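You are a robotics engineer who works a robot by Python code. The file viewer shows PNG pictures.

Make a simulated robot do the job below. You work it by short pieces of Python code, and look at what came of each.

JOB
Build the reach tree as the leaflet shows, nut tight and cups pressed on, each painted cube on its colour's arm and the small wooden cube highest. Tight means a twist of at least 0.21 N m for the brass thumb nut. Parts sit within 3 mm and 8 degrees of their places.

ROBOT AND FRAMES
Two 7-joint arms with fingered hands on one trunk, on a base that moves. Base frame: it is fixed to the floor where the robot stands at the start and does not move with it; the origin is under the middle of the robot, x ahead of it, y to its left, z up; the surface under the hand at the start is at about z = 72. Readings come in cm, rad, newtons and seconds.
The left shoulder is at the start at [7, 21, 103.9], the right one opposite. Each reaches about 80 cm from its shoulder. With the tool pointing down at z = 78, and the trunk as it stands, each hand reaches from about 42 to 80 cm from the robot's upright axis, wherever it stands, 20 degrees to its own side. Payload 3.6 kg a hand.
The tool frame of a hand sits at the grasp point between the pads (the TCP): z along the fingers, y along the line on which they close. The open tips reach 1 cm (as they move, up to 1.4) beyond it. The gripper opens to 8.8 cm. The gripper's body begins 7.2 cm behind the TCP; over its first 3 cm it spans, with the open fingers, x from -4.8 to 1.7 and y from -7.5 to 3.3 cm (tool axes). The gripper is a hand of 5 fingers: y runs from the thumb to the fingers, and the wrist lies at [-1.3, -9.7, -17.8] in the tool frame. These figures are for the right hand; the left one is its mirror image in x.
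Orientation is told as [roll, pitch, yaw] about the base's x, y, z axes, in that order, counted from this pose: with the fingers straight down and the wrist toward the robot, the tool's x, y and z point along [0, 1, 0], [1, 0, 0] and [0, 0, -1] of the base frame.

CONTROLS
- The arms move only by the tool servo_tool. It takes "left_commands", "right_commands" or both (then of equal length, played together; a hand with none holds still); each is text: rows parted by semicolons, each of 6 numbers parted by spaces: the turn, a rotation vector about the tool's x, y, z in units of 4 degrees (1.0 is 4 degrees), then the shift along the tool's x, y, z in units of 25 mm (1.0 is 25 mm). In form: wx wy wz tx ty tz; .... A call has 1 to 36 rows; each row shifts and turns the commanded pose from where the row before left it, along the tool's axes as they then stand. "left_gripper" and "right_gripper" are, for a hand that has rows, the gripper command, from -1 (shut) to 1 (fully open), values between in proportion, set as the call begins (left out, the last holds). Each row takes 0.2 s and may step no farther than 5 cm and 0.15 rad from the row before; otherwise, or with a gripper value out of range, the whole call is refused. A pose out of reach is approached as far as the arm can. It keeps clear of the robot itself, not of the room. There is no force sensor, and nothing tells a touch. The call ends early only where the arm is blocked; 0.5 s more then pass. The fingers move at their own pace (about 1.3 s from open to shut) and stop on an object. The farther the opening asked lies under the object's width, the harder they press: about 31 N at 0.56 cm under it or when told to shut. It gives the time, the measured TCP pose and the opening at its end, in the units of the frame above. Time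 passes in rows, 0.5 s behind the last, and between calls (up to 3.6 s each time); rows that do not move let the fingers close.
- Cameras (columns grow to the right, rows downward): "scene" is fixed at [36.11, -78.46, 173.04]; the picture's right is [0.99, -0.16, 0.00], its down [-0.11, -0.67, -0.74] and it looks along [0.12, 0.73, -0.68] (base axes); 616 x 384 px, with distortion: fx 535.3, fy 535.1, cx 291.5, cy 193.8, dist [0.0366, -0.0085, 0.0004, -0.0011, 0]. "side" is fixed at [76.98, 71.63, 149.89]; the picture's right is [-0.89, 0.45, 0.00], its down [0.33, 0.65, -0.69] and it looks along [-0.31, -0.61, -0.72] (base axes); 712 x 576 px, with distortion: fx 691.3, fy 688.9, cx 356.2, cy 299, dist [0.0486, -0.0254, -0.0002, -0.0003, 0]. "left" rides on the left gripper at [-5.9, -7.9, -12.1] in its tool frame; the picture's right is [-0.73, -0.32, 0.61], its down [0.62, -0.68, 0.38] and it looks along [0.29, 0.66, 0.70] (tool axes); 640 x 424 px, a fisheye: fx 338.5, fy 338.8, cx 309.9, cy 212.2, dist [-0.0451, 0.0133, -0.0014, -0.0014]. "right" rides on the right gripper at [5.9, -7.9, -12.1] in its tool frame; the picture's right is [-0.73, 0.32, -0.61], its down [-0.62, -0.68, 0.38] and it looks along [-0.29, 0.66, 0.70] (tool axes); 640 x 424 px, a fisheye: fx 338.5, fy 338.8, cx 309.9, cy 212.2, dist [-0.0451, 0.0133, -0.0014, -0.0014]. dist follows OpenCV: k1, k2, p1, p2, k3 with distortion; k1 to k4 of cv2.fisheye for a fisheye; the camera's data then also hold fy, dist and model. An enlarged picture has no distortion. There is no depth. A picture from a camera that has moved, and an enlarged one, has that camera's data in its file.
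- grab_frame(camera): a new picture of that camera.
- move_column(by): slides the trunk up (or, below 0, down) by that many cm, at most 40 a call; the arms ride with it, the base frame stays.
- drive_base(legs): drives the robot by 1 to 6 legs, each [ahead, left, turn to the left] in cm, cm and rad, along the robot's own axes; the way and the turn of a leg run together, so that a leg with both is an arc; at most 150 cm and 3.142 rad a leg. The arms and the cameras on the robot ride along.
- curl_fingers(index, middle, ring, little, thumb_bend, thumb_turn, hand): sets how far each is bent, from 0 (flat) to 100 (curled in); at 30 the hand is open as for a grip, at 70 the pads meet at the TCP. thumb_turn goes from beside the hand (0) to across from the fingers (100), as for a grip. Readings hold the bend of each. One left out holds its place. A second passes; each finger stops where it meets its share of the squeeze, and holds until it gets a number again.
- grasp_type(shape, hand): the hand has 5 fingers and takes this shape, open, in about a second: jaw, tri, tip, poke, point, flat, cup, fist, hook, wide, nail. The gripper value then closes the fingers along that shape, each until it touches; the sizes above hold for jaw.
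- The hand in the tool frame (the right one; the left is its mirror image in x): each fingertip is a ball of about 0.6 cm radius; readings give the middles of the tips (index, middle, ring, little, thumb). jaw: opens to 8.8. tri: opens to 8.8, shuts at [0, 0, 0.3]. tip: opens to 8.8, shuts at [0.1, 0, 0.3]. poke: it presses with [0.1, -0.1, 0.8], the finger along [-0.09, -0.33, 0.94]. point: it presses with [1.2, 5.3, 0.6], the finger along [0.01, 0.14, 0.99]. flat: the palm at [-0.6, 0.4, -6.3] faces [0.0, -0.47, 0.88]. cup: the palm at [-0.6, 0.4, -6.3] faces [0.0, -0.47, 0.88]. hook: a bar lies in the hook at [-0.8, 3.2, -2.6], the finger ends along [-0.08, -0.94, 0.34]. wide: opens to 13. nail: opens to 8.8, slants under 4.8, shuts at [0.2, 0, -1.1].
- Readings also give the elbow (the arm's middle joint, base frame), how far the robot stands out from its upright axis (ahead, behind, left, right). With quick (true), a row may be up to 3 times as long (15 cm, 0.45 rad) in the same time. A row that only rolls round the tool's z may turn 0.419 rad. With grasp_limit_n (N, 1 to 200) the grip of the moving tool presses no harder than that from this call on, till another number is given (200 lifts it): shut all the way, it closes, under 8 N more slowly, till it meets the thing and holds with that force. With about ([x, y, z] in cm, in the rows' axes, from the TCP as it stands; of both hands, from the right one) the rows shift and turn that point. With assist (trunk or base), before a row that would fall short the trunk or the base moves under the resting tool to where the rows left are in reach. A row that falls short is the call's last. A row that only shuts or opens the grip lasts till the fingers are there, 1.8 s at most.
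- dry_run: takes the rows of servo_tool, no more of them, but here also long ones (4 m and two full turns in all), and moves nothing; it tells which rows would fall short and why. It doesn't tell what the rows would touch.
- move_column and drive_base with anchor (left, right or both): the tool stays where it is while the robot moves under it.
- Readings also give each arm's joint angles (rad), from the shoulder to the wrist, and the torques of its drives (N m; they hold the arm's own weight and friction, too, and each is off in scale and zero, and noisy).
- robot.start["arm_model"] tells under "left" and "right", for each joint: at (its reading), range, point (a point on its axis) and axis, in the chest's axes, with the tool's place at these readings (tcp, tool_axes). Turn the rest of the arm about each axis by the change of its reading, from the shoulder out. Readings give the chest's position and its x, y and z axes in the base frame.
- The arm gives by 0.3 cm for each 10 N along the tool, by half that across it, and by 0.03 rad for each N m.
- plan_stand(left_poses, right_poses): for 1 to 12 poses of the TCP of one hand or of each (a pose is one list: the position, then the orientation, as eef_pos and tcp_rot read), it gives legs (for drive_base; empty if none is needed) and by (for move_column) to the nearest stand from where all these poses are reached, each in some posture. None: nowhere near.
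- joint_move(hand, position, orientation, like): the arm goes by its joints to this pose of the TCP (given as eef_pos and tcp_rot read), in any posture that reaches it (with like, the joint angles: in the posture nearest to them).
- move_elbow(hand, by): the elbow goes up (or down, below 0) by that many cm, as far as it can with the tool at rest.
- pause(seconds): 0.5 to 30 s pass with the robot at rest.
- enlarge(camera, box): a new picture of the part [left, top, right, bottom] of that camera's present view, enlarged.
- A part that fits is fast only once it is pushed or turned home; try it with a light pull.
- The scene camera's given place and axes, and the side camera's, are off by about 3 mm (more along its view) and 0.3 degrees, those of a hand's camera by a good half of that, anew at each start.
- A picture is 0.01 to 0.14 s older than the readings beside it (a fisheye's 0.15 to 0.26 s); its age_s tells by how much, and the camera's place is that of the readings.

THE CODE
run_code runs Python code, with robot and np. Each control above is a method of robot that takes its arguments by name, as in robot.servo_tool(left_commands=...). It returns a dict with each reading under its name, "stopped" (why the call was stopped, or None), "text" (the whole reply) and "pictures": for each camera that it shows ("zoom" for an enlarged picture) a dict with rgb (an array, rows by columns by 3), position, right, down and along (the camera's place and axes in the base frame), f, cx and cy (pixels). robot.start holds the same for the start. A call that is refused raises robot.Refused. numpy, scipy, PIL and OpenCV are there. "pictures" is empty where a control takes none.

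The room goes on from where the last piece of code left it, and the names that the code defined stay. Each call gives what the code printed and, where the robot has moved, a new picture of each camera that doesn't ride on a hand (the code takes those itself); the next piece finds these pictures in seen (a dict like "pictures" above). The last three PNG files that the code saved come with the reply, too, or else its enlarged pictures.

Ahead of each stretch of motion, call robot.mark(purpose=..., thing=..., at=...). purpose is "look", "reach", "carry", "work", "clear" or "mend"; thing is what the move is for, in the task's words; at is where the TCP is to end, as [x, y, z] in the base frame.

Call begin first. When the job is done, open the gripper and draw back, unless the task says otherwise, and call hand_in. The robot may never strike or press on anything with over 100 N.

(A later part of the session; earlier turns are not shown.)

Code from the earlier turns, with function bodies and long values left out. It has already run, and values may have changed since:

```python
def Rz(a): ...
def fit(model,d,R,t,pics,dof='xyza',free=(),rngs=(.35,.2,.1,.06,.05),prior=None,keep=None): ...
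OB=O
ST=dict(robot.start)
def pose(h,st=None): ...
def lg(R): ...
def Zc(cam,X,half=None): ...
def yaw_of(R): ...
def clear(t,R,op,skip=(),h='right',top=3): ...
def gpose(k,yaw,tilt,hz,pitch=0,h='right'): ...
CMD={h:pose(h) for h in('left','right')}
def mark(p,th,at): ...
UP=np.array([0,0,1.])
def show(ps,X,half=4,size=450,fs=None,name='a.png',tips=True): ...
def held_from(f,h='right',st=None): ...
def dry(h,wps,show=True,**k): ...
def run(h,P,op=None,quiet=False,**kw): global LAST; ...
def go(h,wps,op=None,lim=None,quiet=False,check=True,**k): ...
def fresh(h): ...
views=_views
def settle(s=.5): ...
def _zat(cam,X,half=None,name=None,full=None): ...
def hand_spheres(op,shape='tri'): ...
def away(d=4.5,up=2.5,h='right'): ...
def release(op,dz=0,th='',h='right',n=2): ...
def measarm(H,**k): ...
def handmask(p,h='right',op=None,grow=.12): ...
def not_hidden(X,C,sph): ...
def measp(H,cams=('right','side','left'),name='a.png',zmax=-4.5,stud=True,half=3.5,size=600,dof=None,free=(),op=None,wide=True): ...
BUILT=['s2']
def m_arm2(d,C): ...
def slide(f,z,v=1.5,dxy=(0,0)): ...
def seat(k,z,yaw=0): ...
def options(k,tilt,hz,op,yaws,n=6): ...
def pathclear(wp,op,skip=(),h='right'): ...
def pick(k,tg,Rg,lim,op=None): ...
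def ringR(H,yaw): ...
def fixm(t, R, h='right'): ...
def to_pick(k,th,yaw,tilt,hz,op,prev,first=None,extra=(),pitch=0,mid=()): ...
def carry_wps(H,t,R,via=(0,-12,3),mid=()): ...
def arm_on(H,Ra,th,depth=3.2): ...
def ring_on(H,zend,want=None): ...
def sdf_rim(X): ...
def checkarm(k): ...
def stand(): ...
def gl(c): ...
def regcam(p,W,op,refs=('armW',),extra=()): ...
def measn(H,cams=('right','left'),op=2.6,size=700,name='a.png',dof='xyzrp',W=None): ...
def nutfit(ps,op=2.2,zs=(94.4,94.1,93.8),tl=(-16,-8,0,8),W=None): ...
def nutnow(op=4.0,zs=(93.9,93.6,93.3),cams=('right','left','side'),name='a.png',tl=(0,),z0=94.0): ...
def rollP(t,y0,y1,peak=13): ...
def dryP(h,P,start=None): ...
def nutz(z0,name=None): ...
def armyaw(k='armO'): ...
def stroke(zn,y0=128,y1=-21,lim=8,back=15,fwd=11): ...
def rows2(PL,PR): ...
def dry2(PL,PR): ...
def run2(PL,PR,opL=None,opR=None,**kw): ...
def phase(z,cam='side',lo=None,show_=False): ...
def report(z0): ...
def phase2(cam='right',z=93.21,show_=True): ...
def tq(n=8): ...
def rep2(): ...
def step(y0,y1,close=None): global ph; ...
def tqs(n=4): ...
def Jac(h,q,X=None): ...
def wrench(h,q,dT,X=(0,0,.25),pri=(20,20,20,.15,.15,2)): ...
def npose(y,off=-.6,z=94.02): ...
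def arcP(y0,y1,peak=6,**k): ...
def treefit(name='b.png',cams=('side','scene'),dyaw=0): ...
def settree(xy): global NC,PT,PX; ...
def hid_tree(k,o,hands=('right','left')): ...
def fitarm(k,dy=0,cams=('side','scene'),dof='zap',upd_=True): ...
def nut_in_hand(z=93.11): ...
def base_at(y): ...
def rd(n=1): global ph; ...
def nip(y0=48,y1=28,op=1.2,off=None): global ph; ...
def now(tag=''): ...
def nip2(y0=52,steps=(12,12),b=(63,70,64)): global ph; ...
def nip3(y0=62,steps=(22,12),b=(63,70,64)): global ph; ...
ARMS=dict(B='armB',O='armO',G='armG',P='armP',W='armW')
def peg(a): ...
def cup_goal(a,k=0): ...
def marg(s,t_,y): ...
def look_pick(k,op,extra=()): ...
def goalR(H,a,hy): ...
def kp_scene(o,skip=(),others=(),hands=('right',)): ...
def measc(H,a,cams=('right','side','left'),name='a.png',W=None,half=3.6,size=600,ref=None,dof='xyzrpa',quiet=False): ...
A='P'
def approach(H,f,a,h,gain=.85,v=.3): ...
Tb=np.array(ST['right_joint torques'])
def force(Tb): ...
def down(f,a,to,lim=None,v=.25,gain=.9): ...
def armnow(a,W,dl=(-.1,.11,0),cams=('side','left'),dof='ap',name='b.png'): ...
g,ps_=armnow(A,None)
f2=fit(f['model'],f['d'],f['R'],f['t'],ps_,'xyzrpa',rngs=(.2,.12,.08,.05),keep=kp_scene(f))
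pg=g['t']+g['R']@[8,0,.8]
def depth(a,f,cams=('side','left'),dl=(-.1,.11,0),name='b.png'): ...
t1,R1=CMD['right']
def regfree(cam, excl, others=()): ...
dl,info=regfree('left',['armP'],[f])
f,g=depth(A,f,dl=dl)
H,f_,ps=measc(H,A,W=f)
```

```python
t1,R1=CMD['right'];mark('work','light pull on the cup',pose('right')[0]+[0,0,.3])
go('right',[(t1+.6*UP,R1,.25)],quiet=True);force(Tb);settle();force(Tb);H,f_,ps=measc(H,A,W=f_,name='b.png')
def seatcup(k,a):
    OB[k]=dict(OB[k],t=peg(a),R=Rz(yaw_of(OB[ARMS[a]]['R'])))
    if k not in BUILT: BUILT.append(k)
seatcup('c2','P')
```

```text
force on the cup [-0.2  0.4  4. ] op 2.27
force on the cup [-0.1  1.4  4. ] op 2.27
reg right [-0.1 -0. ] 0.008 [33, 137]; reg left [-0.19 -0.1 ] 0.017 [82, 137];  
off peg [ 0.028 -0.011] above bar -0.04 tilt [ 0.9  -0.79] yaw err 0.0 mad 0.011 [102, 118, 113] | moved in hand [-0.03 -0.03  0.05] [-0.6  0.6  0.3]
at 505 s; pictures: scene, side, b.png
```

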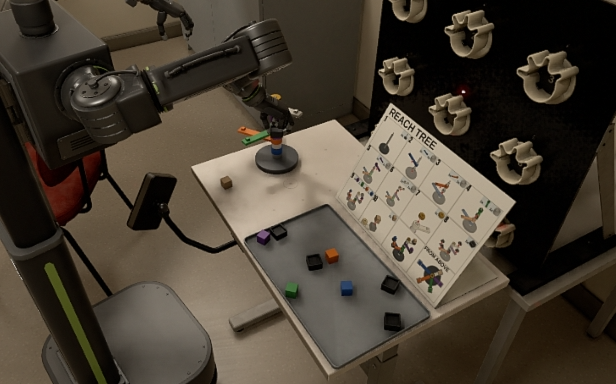

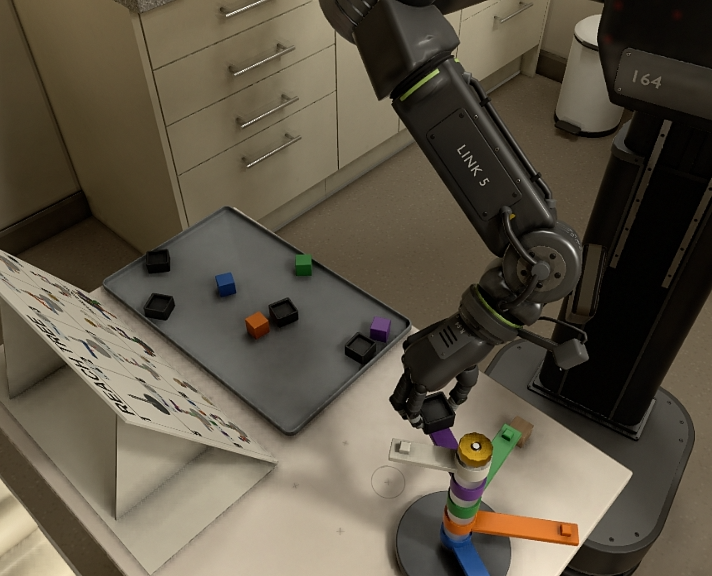

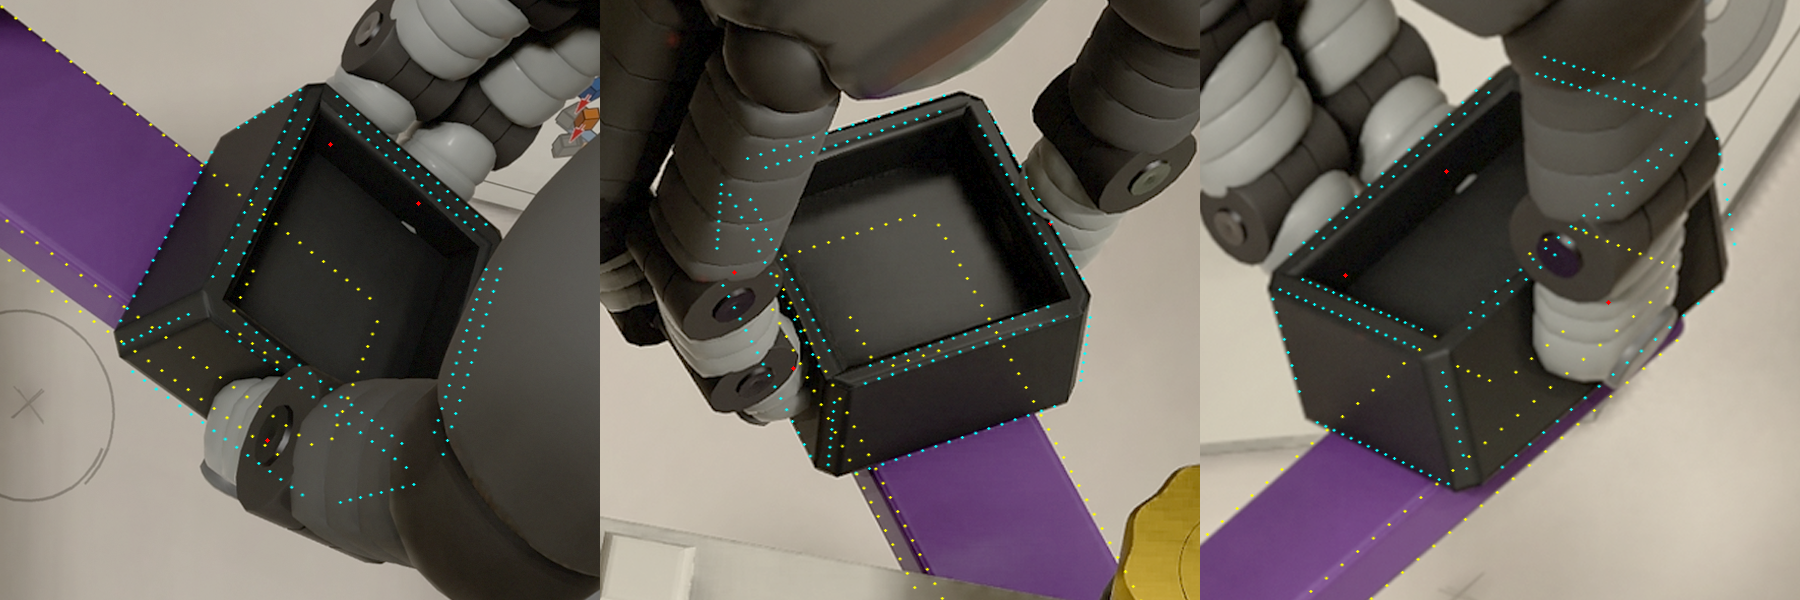

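```python
def next_pick(k,th,yaw,hz,op,prevth,pitch=0,tilt=0,lift=3.0,out=(0,-8,1),extra=(),mid=(),hover=2.7,op_rel=None):
    tg,Rg=gpose(k,yaw,tilt,hz,pitch);tc,Rc=fixm(tg,Rg);t,R=CMD['right']
    wp=[(t+lift*UP,R,1.4),(t+lift*UP+out,R)]+list(mid)+[(tc+7.5*UP,Rc),(tc+hover*UP,Rc,1.5)]
    pathclear(wp,op,[]);assert dry('right',wp+[(tc,Rc)])
    mark('clear',prevth,t+lift*UP);run('right',[CMD['right']],op_rel or op,quiet=True)
    mark('reach',th,tg);go('right',wp,op=op if op_rel else None);settle();print((pose('right')[0]-tg).round(2),'elbow',ST['right_elbow']);look_pick(k,op,extra)
    return tg,Rg
def checkcup(k,a,cams=('side','left'),name='b.png'):
    W=dict(OB[k]);H_,f_,ps=measc(None,a,cams=cams,W=dict(W),name=name);return f_
tg,Rg=next_pick('c3','second cup',93,1.25,4.4,'cup on the purple arm',extra=['cubeO'])
BUILT.remove('c2');f_=checkcup('c2','P');BUILT.append('c2')
```

```text
least room [('c2', 0.03), ('c2', 1.01), ('c3', 1.73)]
right t=511.9 [55.25  4.44 77.02] err [-0.13 -0.17  0.4 ] [-0.11  0.17  0.31] open 4.4 q [1.244, 1.337, -2.035, 1.452, 2.58, -0.637, -1.754] chest z 119.65
[ 0.16 -0.05  3.14] elbow [38.8, -15.41, 115.2]
right [-0.05 -0.08  0.  ] -0.0 0.004 [141]
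side [0.01 0.   0.  ] -0.1 0.01 [121, 137]
reg left [ 0.1  -0.06] 0.021 [63, 153];  
off peg [ 0.053 -0.016] above bar -0.0 tilt [ 0.18 -0.31] yaw err -0.2 mad 0.006 [176, 176] | moved in hand [ 0.05 -0.02 -0.  ] [ 0.3  0.2 -0.2]
at 512 s; pictures: scene, side, a.png, b.png
```

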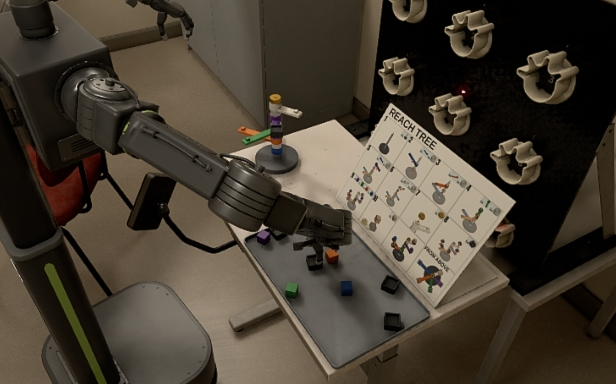

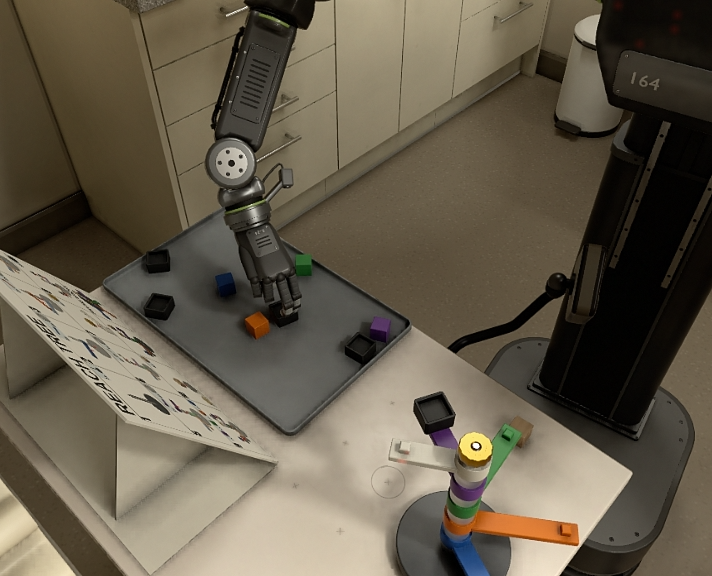

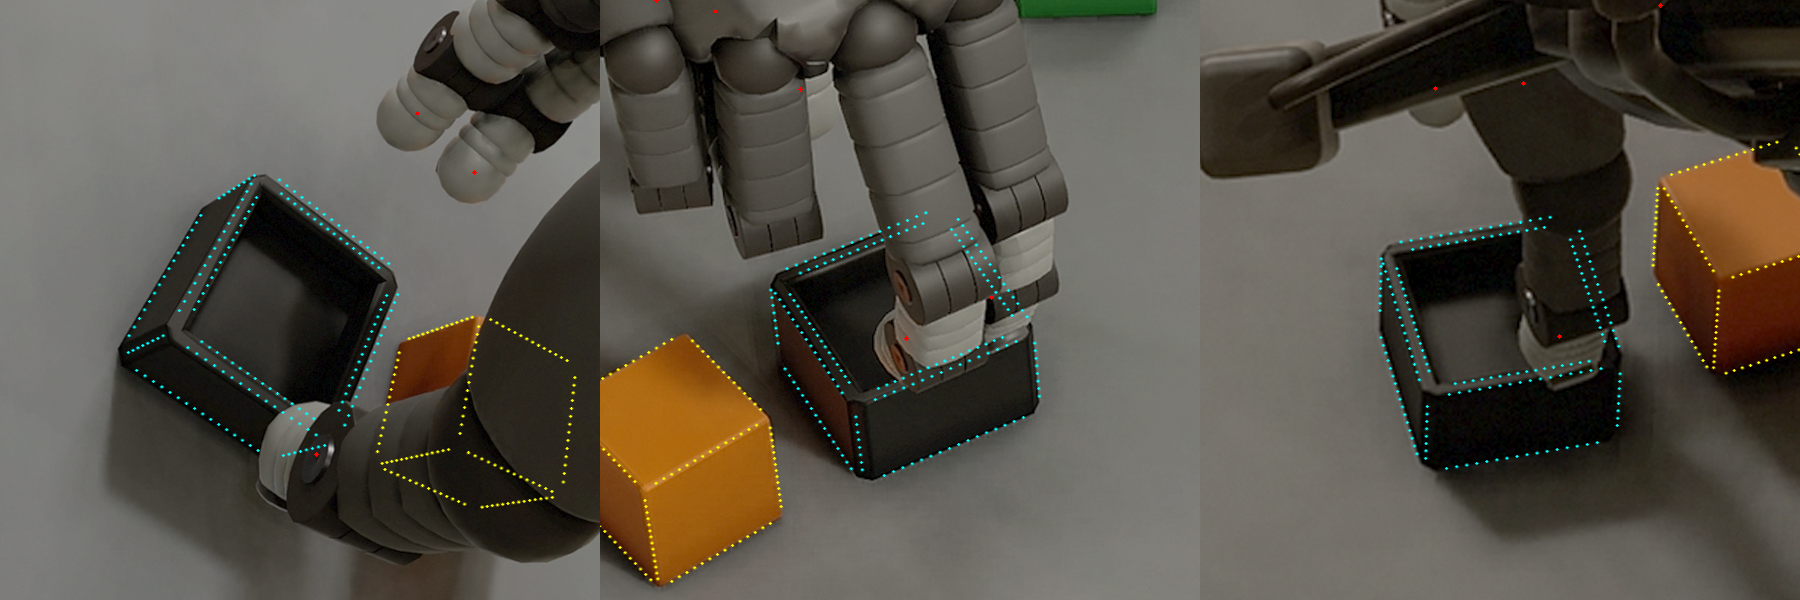

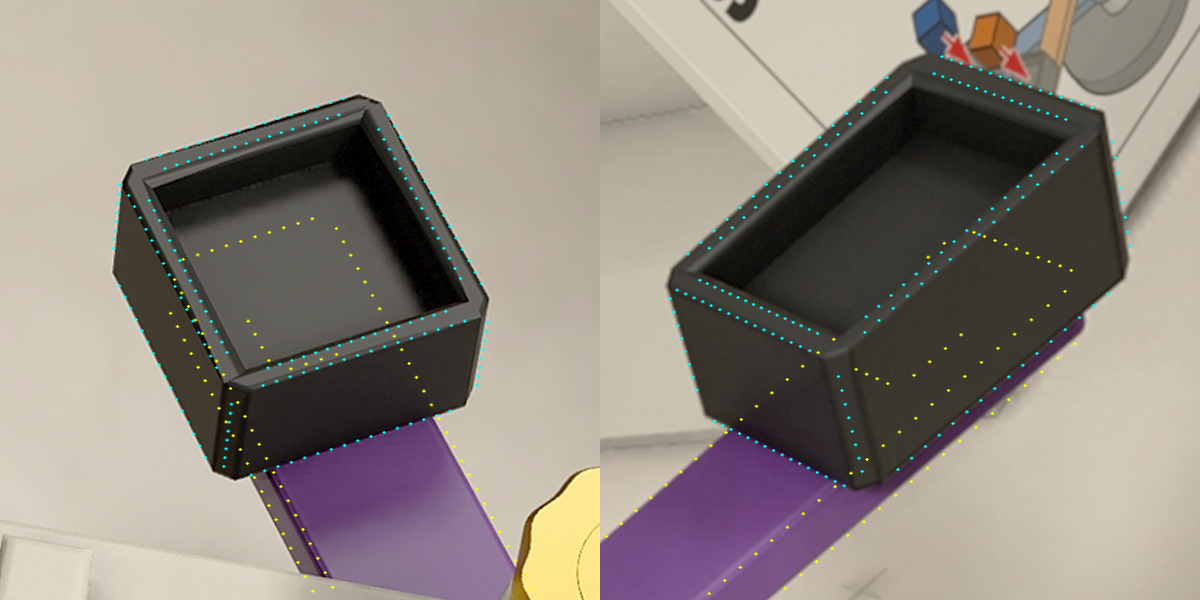

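```python
def refit_arms(keys=('armO','armG','armP','armW')):
    for k in keys:
        o=OB[k];L=o['d']['L'];ps=views(o['t']+o['R']@[L*.5,0,.7],L*.5+2.2,('side',),name=None)
        g_=fit(o['model'],o['d'],o['R'],o['t'],ps,'xya',rngs=(.4,.3,.2,.1,.06),keep=kp_scene(o,[k]));p0=o['t']+o['R']@[L,0,0]
        OB[k]=dict(o,t=g_['t'],R=Rz(g_['yaw']));print(k,round(g_['yaw'],2),(OB[k]['t']+OB[k]['R']@[L,0,0]-p0)[:2].round(2),round(g_['mad'],3),g_['n'],end='; ')
    for c,a in ONPEG.items(): seatcup(c,a)
    print()
ONPEG={'c2':'P'}
refit_arms()
def pickb(k,tg,Rg,lim,d=(0,0,0),op=None):
    e=pose('right')[0]-CMD['right'][0];return pick(k,tg+np.array(d)+.5*(e-np.array([-.33,-.1,0])),Rg,lim,op)
mark('reach','second cup',tg);H=pickb('c3',tg,Rg,9,(-.02,-.04,0))
A='W';wp=carry_wps(H,peg(A)+[0,0,1.25],goalR(H,A,50),via=(3,-9,2.5))
pathclear(wp,2.9,['c3']);mark('carry','cup for the white arm',wp[-1][0])
go('right',wp);settle();H,f,ps=measc(H,A)
```

```text
armO 144.9 [0.01 0.  ] 0.006 [210]; armG -153.86 [ 0.02 -0.04] 0.008 [191]; armP -96.26 [ 0.08 -0.  ] 0.006 [117]; armW -38.9 [0.02 0.02] 0.009 [208]; 
at grasp [-0.   -0.09 -0.18]
right t=514.9 [55.17  4.36 73.88] err [-0.13 -0.23  0.19] [0.01 0.   0.65] open 2.79 q [1.056, 1.274, -1.902, 1.36, 2.635, -0.627, -1.852] chest z 119.78
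  tips [[0.75, 1.85, 0.4], [-0.72, 1.85, 0.36], [-2.07, -0.56, -4.9], [-3.0, -0.71, -5.36], [-0.04, -2.31, 0.27]] [57.0, 58.0, 97.0, 98.0, 56.0, 100.0]
least room [('cubeO', 1.62), ('cubeO', 1.75), ('armW', 1.75)]
right t=519.6 [56.69 42.13 94.48] err [-0.44 -0.13  0.23] [-0.09  0.15  0.42] open 2.75 q [1.592, 0.62, -1.826, 1.641, 1.068, -0.852, 0.887] chest z 119.38
reg right [ 0.01 -0.02] 0.005 [60, 148]; reg left [-0.28  0.02] 0.005 [163, 156];  
off peg [-0.343 -0.197] above bar 1.45 tilt [ 1.38 -1.67] yaw err -1.9 mad 0.009 [129, 37, 86] | moved in hand [-0.2  -0.15 -0.08] [ 1.7  1.2 -1.6]
at 520 s; pictures: scene, side, a.png
```

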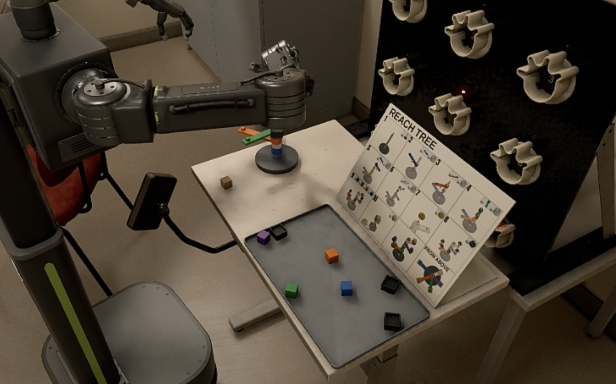

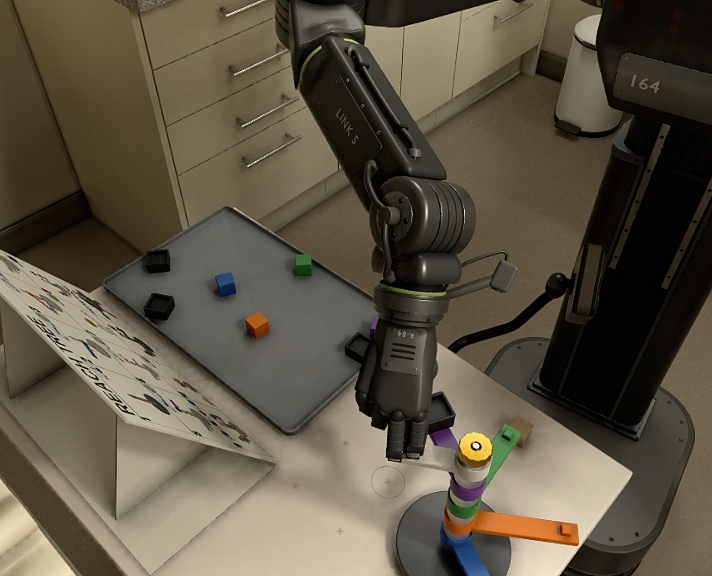

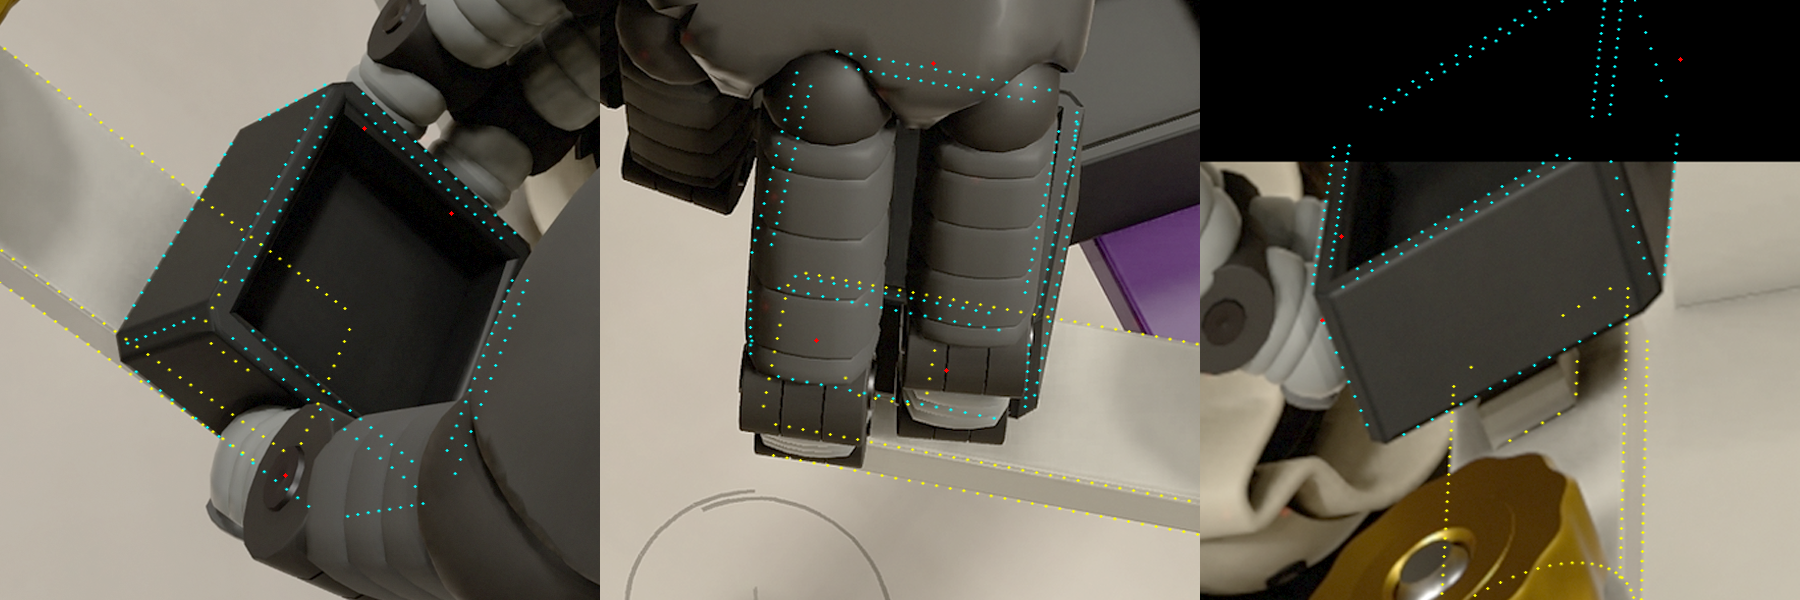

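```python
approach(H,f,A,.85,gain=.9);H,f,ps=measc(H,A);Tb=np.array(ST['right_joint torques'])
```

```text
reg right [-0.09 -0.07] 0.008 [57, 128]; reg left [-0.03  0.03] 0.009 [132, 130];  
off peg [-0.019  0.117] above bar 0.65 tilt [ 0.75 -0.81] yaw err -0.9 mad 0.009 [118, 14, 106] | moved in hand [0.09 0.13 0.05] [ 0.7  0.8 -0.9]
at 522 s; pictures: scene, side, a.png
```

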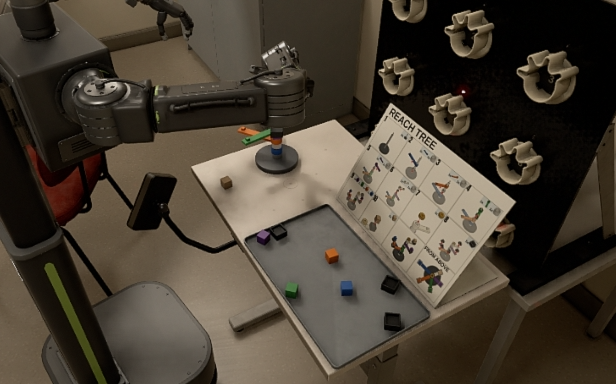

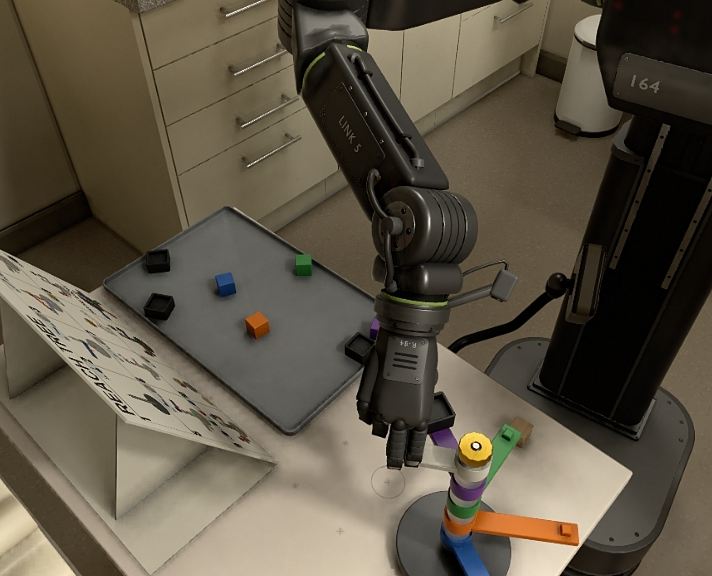

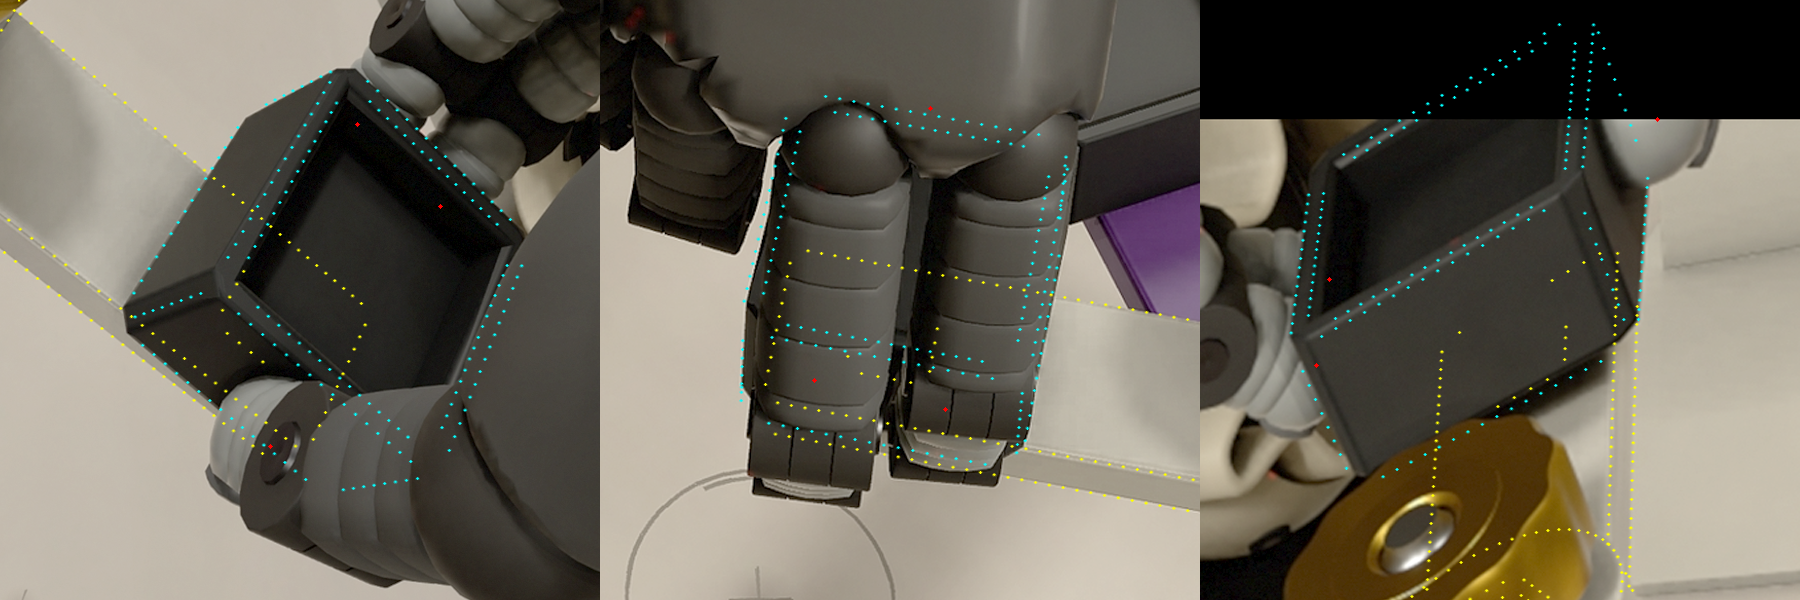

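```python
mark('work','press the cup onto the white arm',peg(A)+[0,0,1.45])
e=f['t']-peg(A);t1,R1=CMD['right'];t1=t1-np.r_[.75*e[:2],0]
go('right',[(t1-.05*UP,R1,.12),(t1-(e[2]-.1)*UP,R1,.25)],lim=16,quiet=True);force(Tb);settle();force(Tb);H,f,ps=measc(H,A)
```

```text
force on the cup [ 1.1  1.2 -3.1] op 2.65
force on the cup [-0.  -0.5 -2. ] op 2.65
reg right [-0.04 -0.16] 0.008 [67, 140]; reg left [-0.03  0.04] 0.006 [133, 131];  
off peg [ 0.076 -0.018] above bar 0.38 tilt [1.97 0.51] yaw err 1.6 mad 0.01 [116, 16, 109] | moved in hand [-0.05 -0.06  0.15] [-1.3  1.2  2.5]
at 524 s; pictures: scene, side, a.png
```

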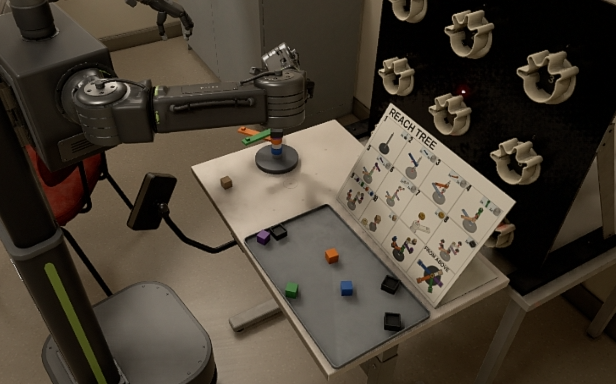

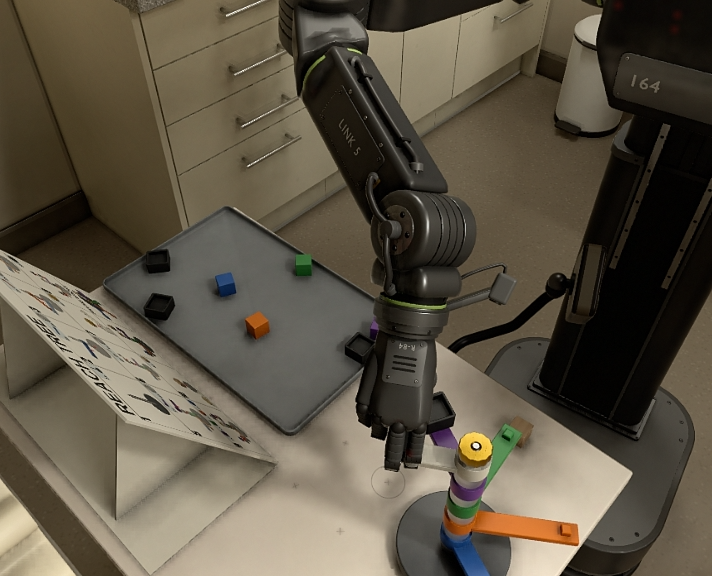

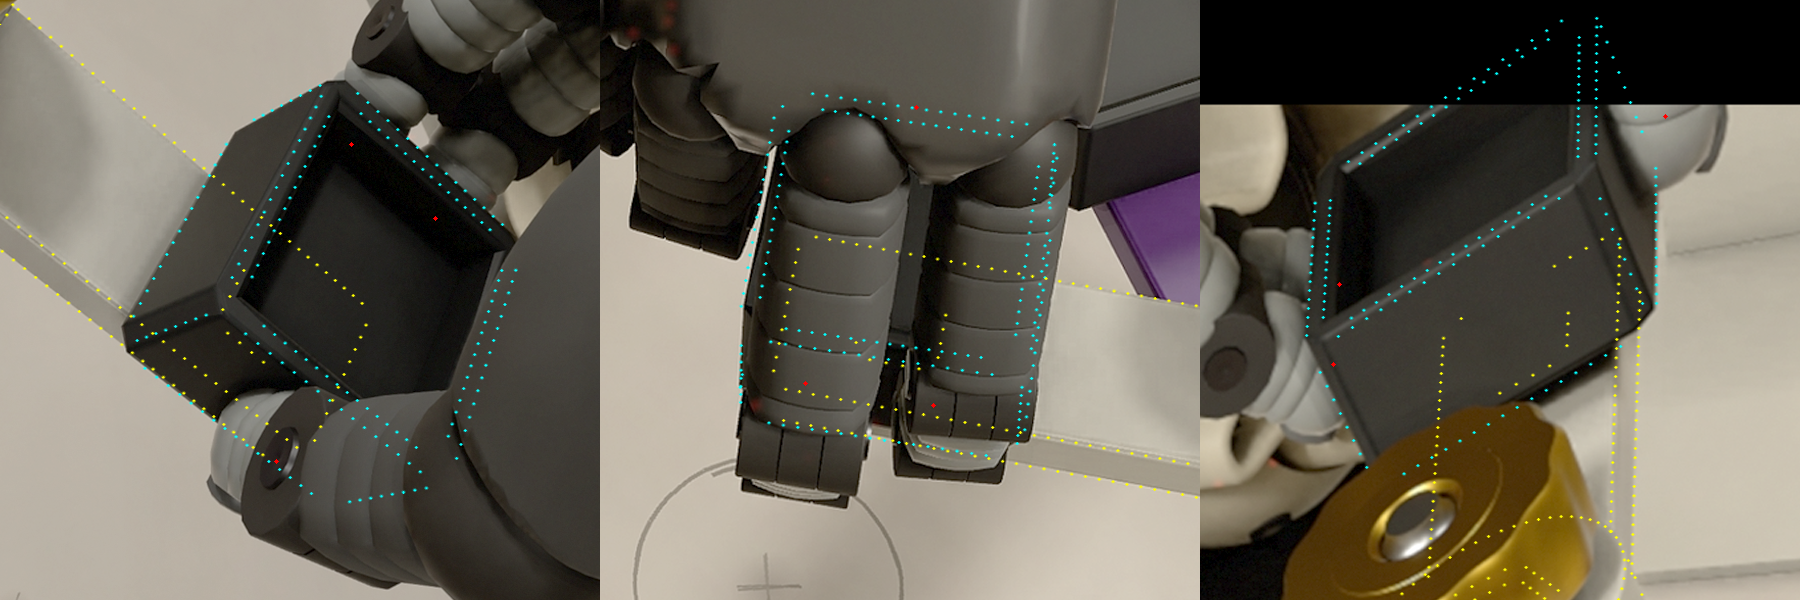

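```python
t1,R1=CMD['right'];go('right',[(t1+[-.04,0,-.7],R1,.25)],lim=20,quiet=True);force(Tb);settle();force(Tb);H,f,ps=measc(H,A,W=dict(f,t=peg(A)+[0,0,.1]));print(H['t'].round(2))
```

```text
force on the cup [-1.4  0.9 -6.2] op 2.46
force on the cup [-1.2  0.7 -6.8] op 2.46
reg right [ 0.1  -0.01] 0.007 [57, 126]; reg left [-0.15  0.04] 0.005 [125, 128];  
off peg [0.026 0.003] above bar -0.03 tilt [0.69 0.39] yaw err 0.4 mad 0.006 [107, 15, 127] | moved in hand [ 0.03  0.   -0.13] [ 0.1 -1.3 -1.2]
[ 0.13 -0.25  1.28]
at 525 s; pictures: scene, side, a.png
```

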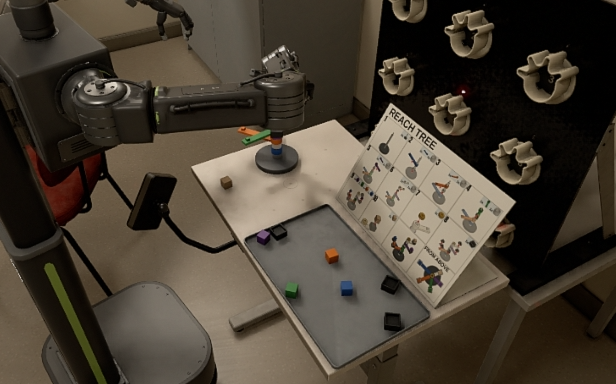

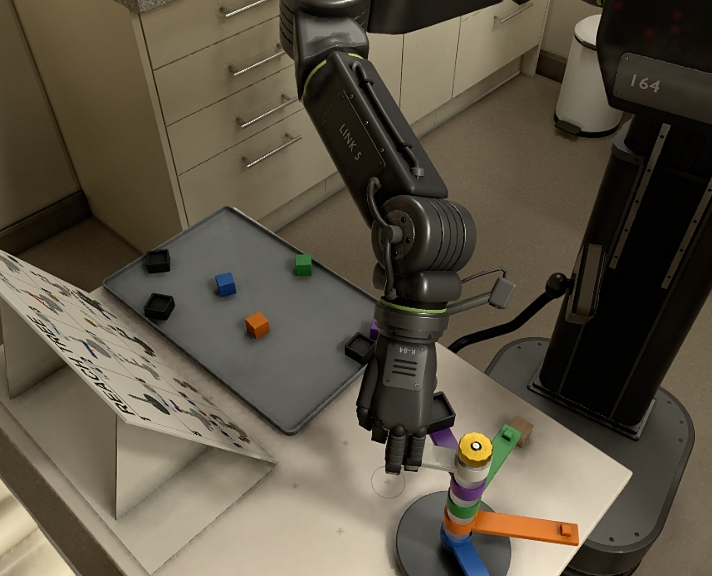

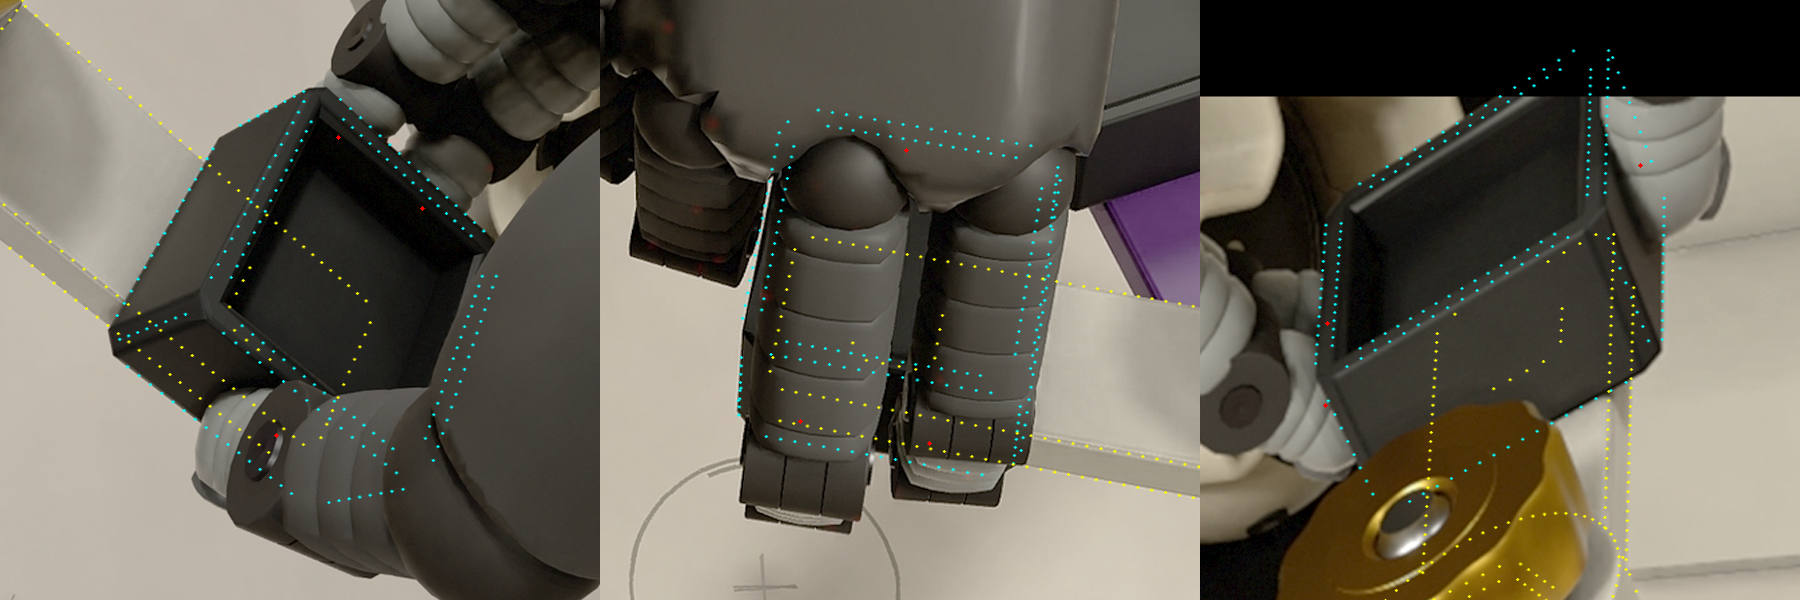

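```python
def home_and_pull(a,f,push,Tb,pull=3.5,**kw):
    if push:
        t1,R1=CMD['right'];go('right',[(t1-push*UP,R1,.2)],quiet=True)
    w_=force(Tb);t1,R1=CMD['right'];mark('work','light pull on the cup',pose('right')[0]+[0,0,.3])
    go('right',[(t1+(pull-w_[2])/25*UP,R1,.3)],quiet=True);force(Tb);settle();force(Tb)
    return measc(None,a,W=f,**kw)
H,f,ps=home_and_pull(A,f,.25,Tb)
```

```text
force on the cup [ -2.3  -0.7 -10.8] op 2.48
force on the cup [ 0.4  0.6 -0.9] op 2.38
force on the cup [-0.5 -0.6 -0.5] op 2.35
reg right [-0.05 -0.06] 0.005 [56, 126]; reg left [-0.3  -0.09] 0.007 [126, 126];  
off peg [-0.061 -0.019] above bar 0.01 tilt [0.91 0.65] yaw err -0.1 mad 0.006 [105, 15, 125] | moved in hand [-0.09 -0.02  0.04] [-0.3  0.2 -0.5]
at 527 s; pictures: scene, side, a.png
```

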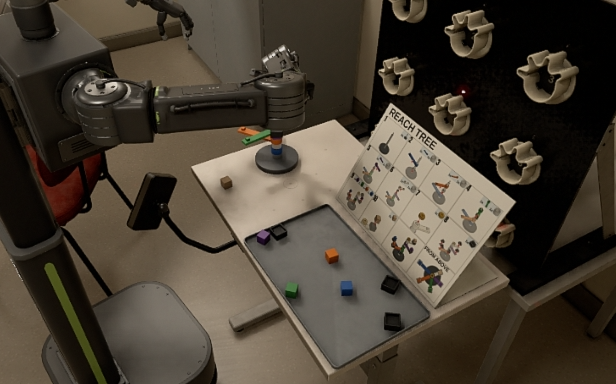

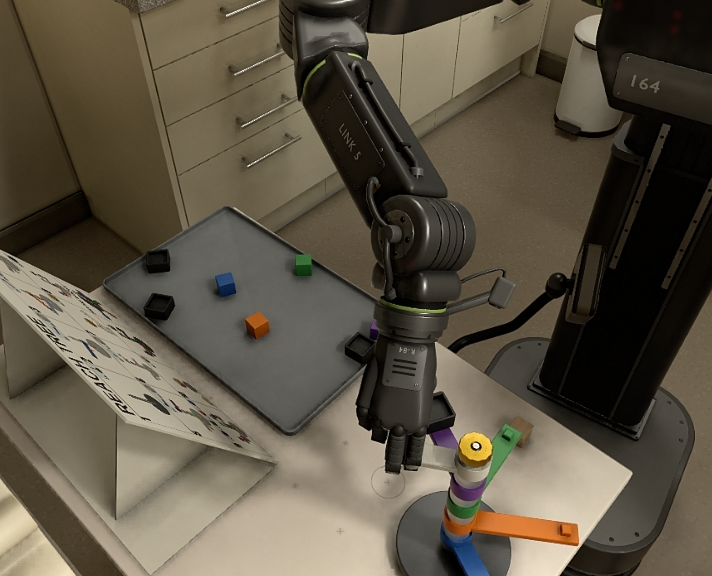

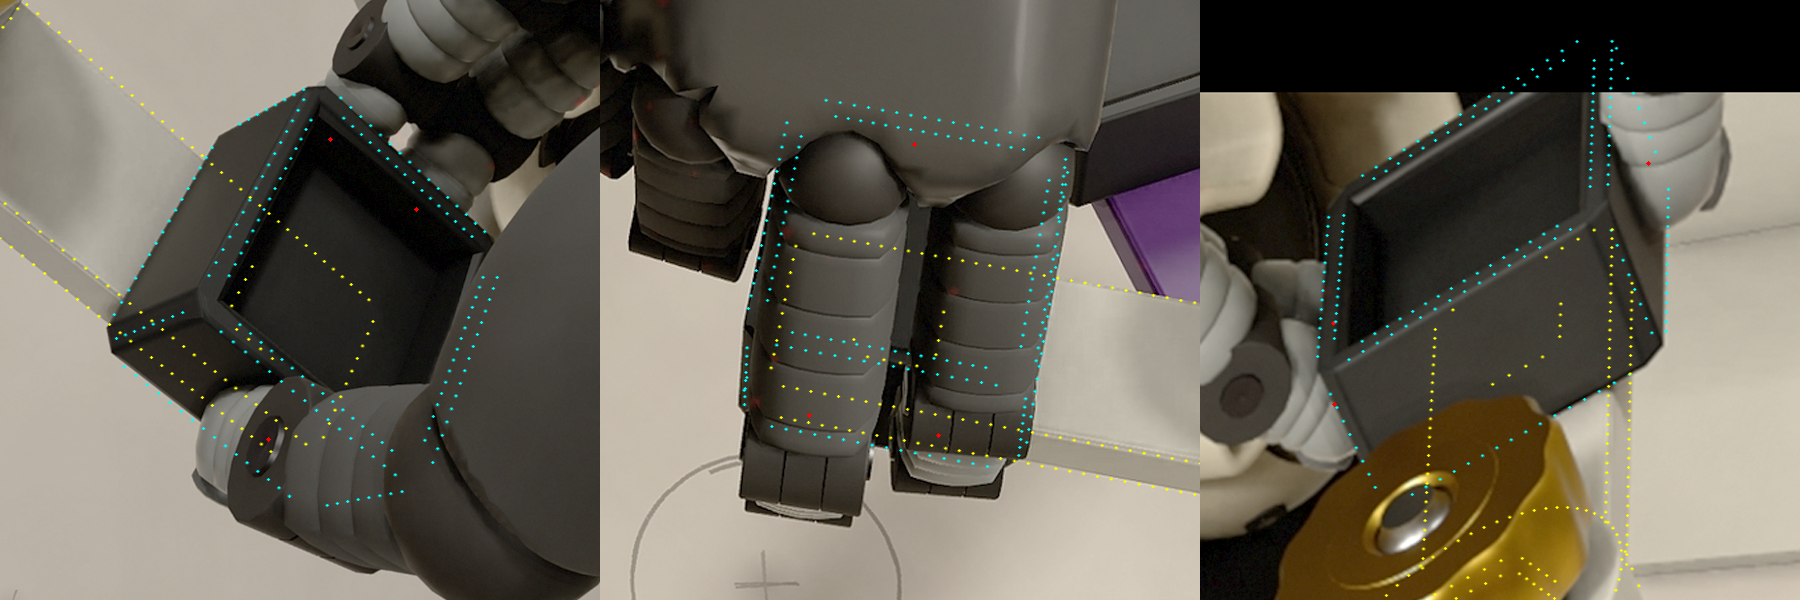

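```python
t1,R1=CMD['right'];go('right',[(t1+.23*UP,R1,.25)],quiet=True);force(Tb);settle();w_=force(Tb);H,f,ps=measc(None,A,W=f,name=None)
assert w_[2]>1.5 and f['t'][2]-peg(A)[2]<.08
seatcup('c3','W');ONPEG['c3']='W'
for pi in (0,4): print([(y,clear(*gpose('c5',y,0,1.3,pi),4.2,['c5'],top=2)) for y in (-17,73)])
tg,Rg=next_pick('c5','third cup',73.1,1.3,4.4,'cup on the white arm',out=(3,-8,.5))
BUILT.remove('c3');f_=checkcup('c3','W');BUILT.append('c3')
```

```text
force on the cup [ 0.3 -3.1  5. ] op 2.29
force on the cup [ 0.8 -1.2  4.8] op 2.28
reg right [-0.16 -0.18] 0.007 [58, 129]; reg left [-0.14  0.04] 0.005 [125, 125];  
off peg [-0.056 -0.025] above bar 0.04 tilt [0.69 0.57] yaw err -0.4 mad 0.008 [112, 15, 124] | moved in hand [ 0.   -0.01  0.02] [ 0.1 -0.2 -0.3]
[(-17, [('rim', 0.12), ('c4', 6.94)]), (73, [('rim', 0.3), ('c4', 3.47)])]
[(-17, [('rim', 0.25), ('c4', 6.94)]), (73, [('rim', 0.19), ('c4', 3.66)])]
least room [('c3', 0.15), ('c3', 1.2), ('c5', 1.75)]
24 rows: right hand would fall short: row 19, 20, 21, 22, 23 (row 19: the arm is stretched; short by 1.2 cm and 0.0 rad; the last pose is in reach with the trunk moved by -20.0 cm; with assist the robot looks for a place from which the rows are in reach)
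Traceback (most recent call last):
  File "code187", line 5, in <module>
    tg,Rg=next_pick('c5','third cup',73.1,1.3,4.4,'cup on the white arm',out=(3,-8,.5))
          ~~~~~~~~~^^^^^^^^^^^^^^^^^^^^^^^^^^^^^^^^^^^^^^^^^^^^^^^^^^^^^^^^^^^^^^^^^^^^
  File "code181", line 4, in next_pick
    pathclear(wp,op,[]);assert dry('right',wp+[(tc,Rc)])
                               ~~~^^^^^^^^^^^^^^^^^^^^^^
AssertionError
at 528 s; pictures: scene, side, 2485_zoom.png, 2487_zoom.png, 2489_zoom.png
```

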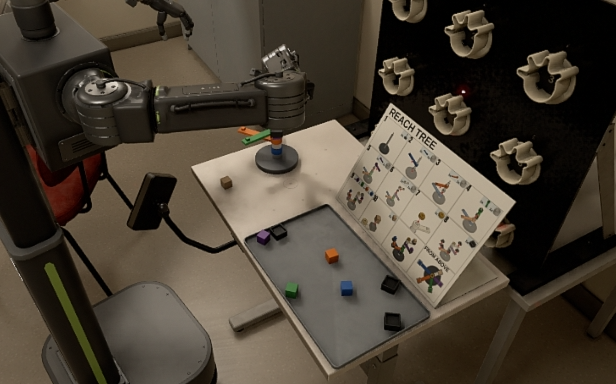

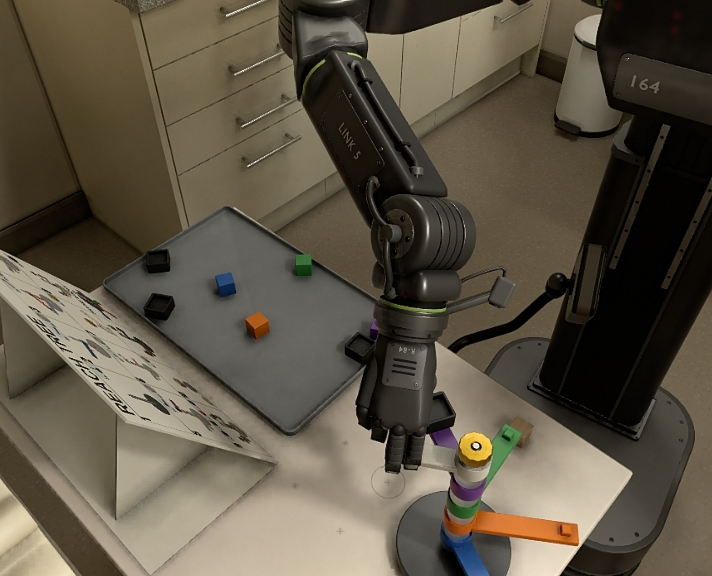

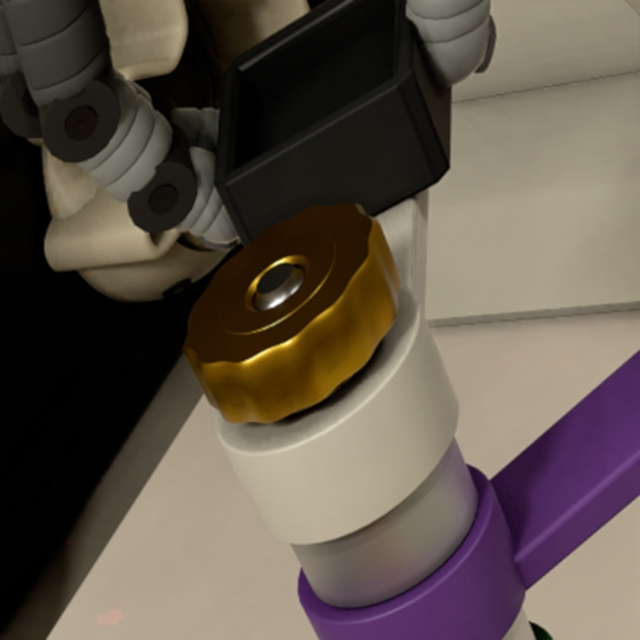

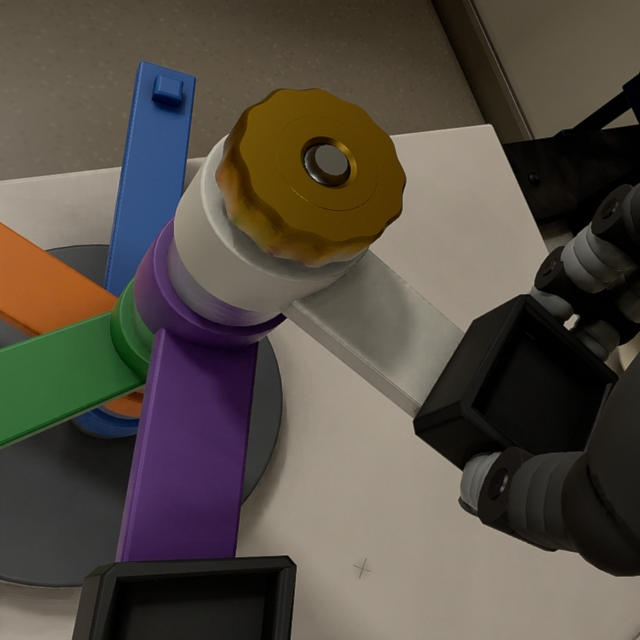

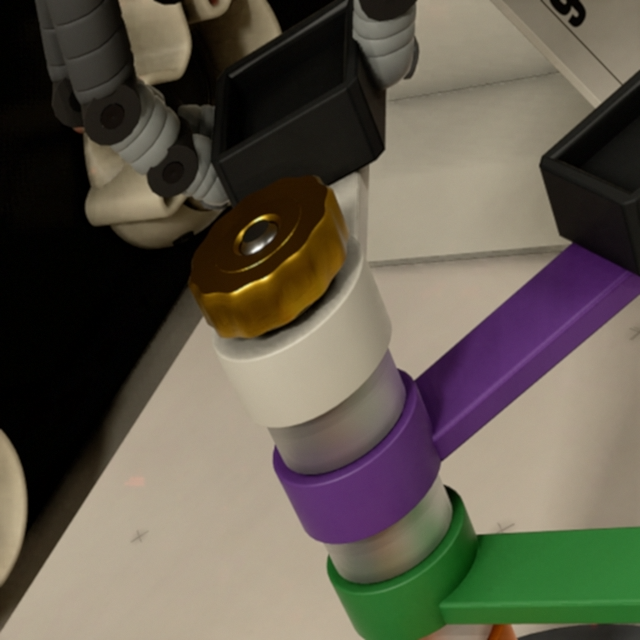

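```python
tg,Rg=next_pick('c5','third cup',-16.9,1.35,4.3,'cup on the white arm',pitch=3,out=(3,-8,.5))
BUILT.remove('c3');f_=checkcup('c3','W');BUILT.append('c3');refit_arms()
```

```text
least room [('c3', 0.1), ('c3', 1.18), ('c5', 1.64)]
right t=535.4 [ 68.89 -14.91  77.06] err [-0.03 -0.1   0.34] [0.11 0.34 0.7 ] open 4.35 q [1.133, 1.372, -1.979, 1.227, 0.632, -0.38, 1.628] chest z 119.76
[0.25 0.03 3.07] elbow [37.78, -15.92, 115.13]
right [ 0.03 -0.01  0.  ] -0.3 0.009 [139]
side [-0.    0.02  0.  ] 0.1 0.011 [182, 143]
reg left [-0.07  0.01] 0.007 [133, 128];  
off peg [ 0.013 -0.027] above bar 0.06 tilt [-1.55 -0.5 ] yaw err -0.1 mad 0.008 [184, 137] | moved in hand [ 0.01 -0.03  0.06] [ 0.5 -1.6 -0.1]
armO 144.89 [0. 0.] 0.007 [210]; armG -154.06 [-0.01  0.03] 0.008 [191]; armP -96.62 [-0.05  0.  ] 0.005 [117]; armW -39.34 [-0.03 -0.04] 0.006 [137];
at 536 s; pictures: scene, side, a.png, b.png
```

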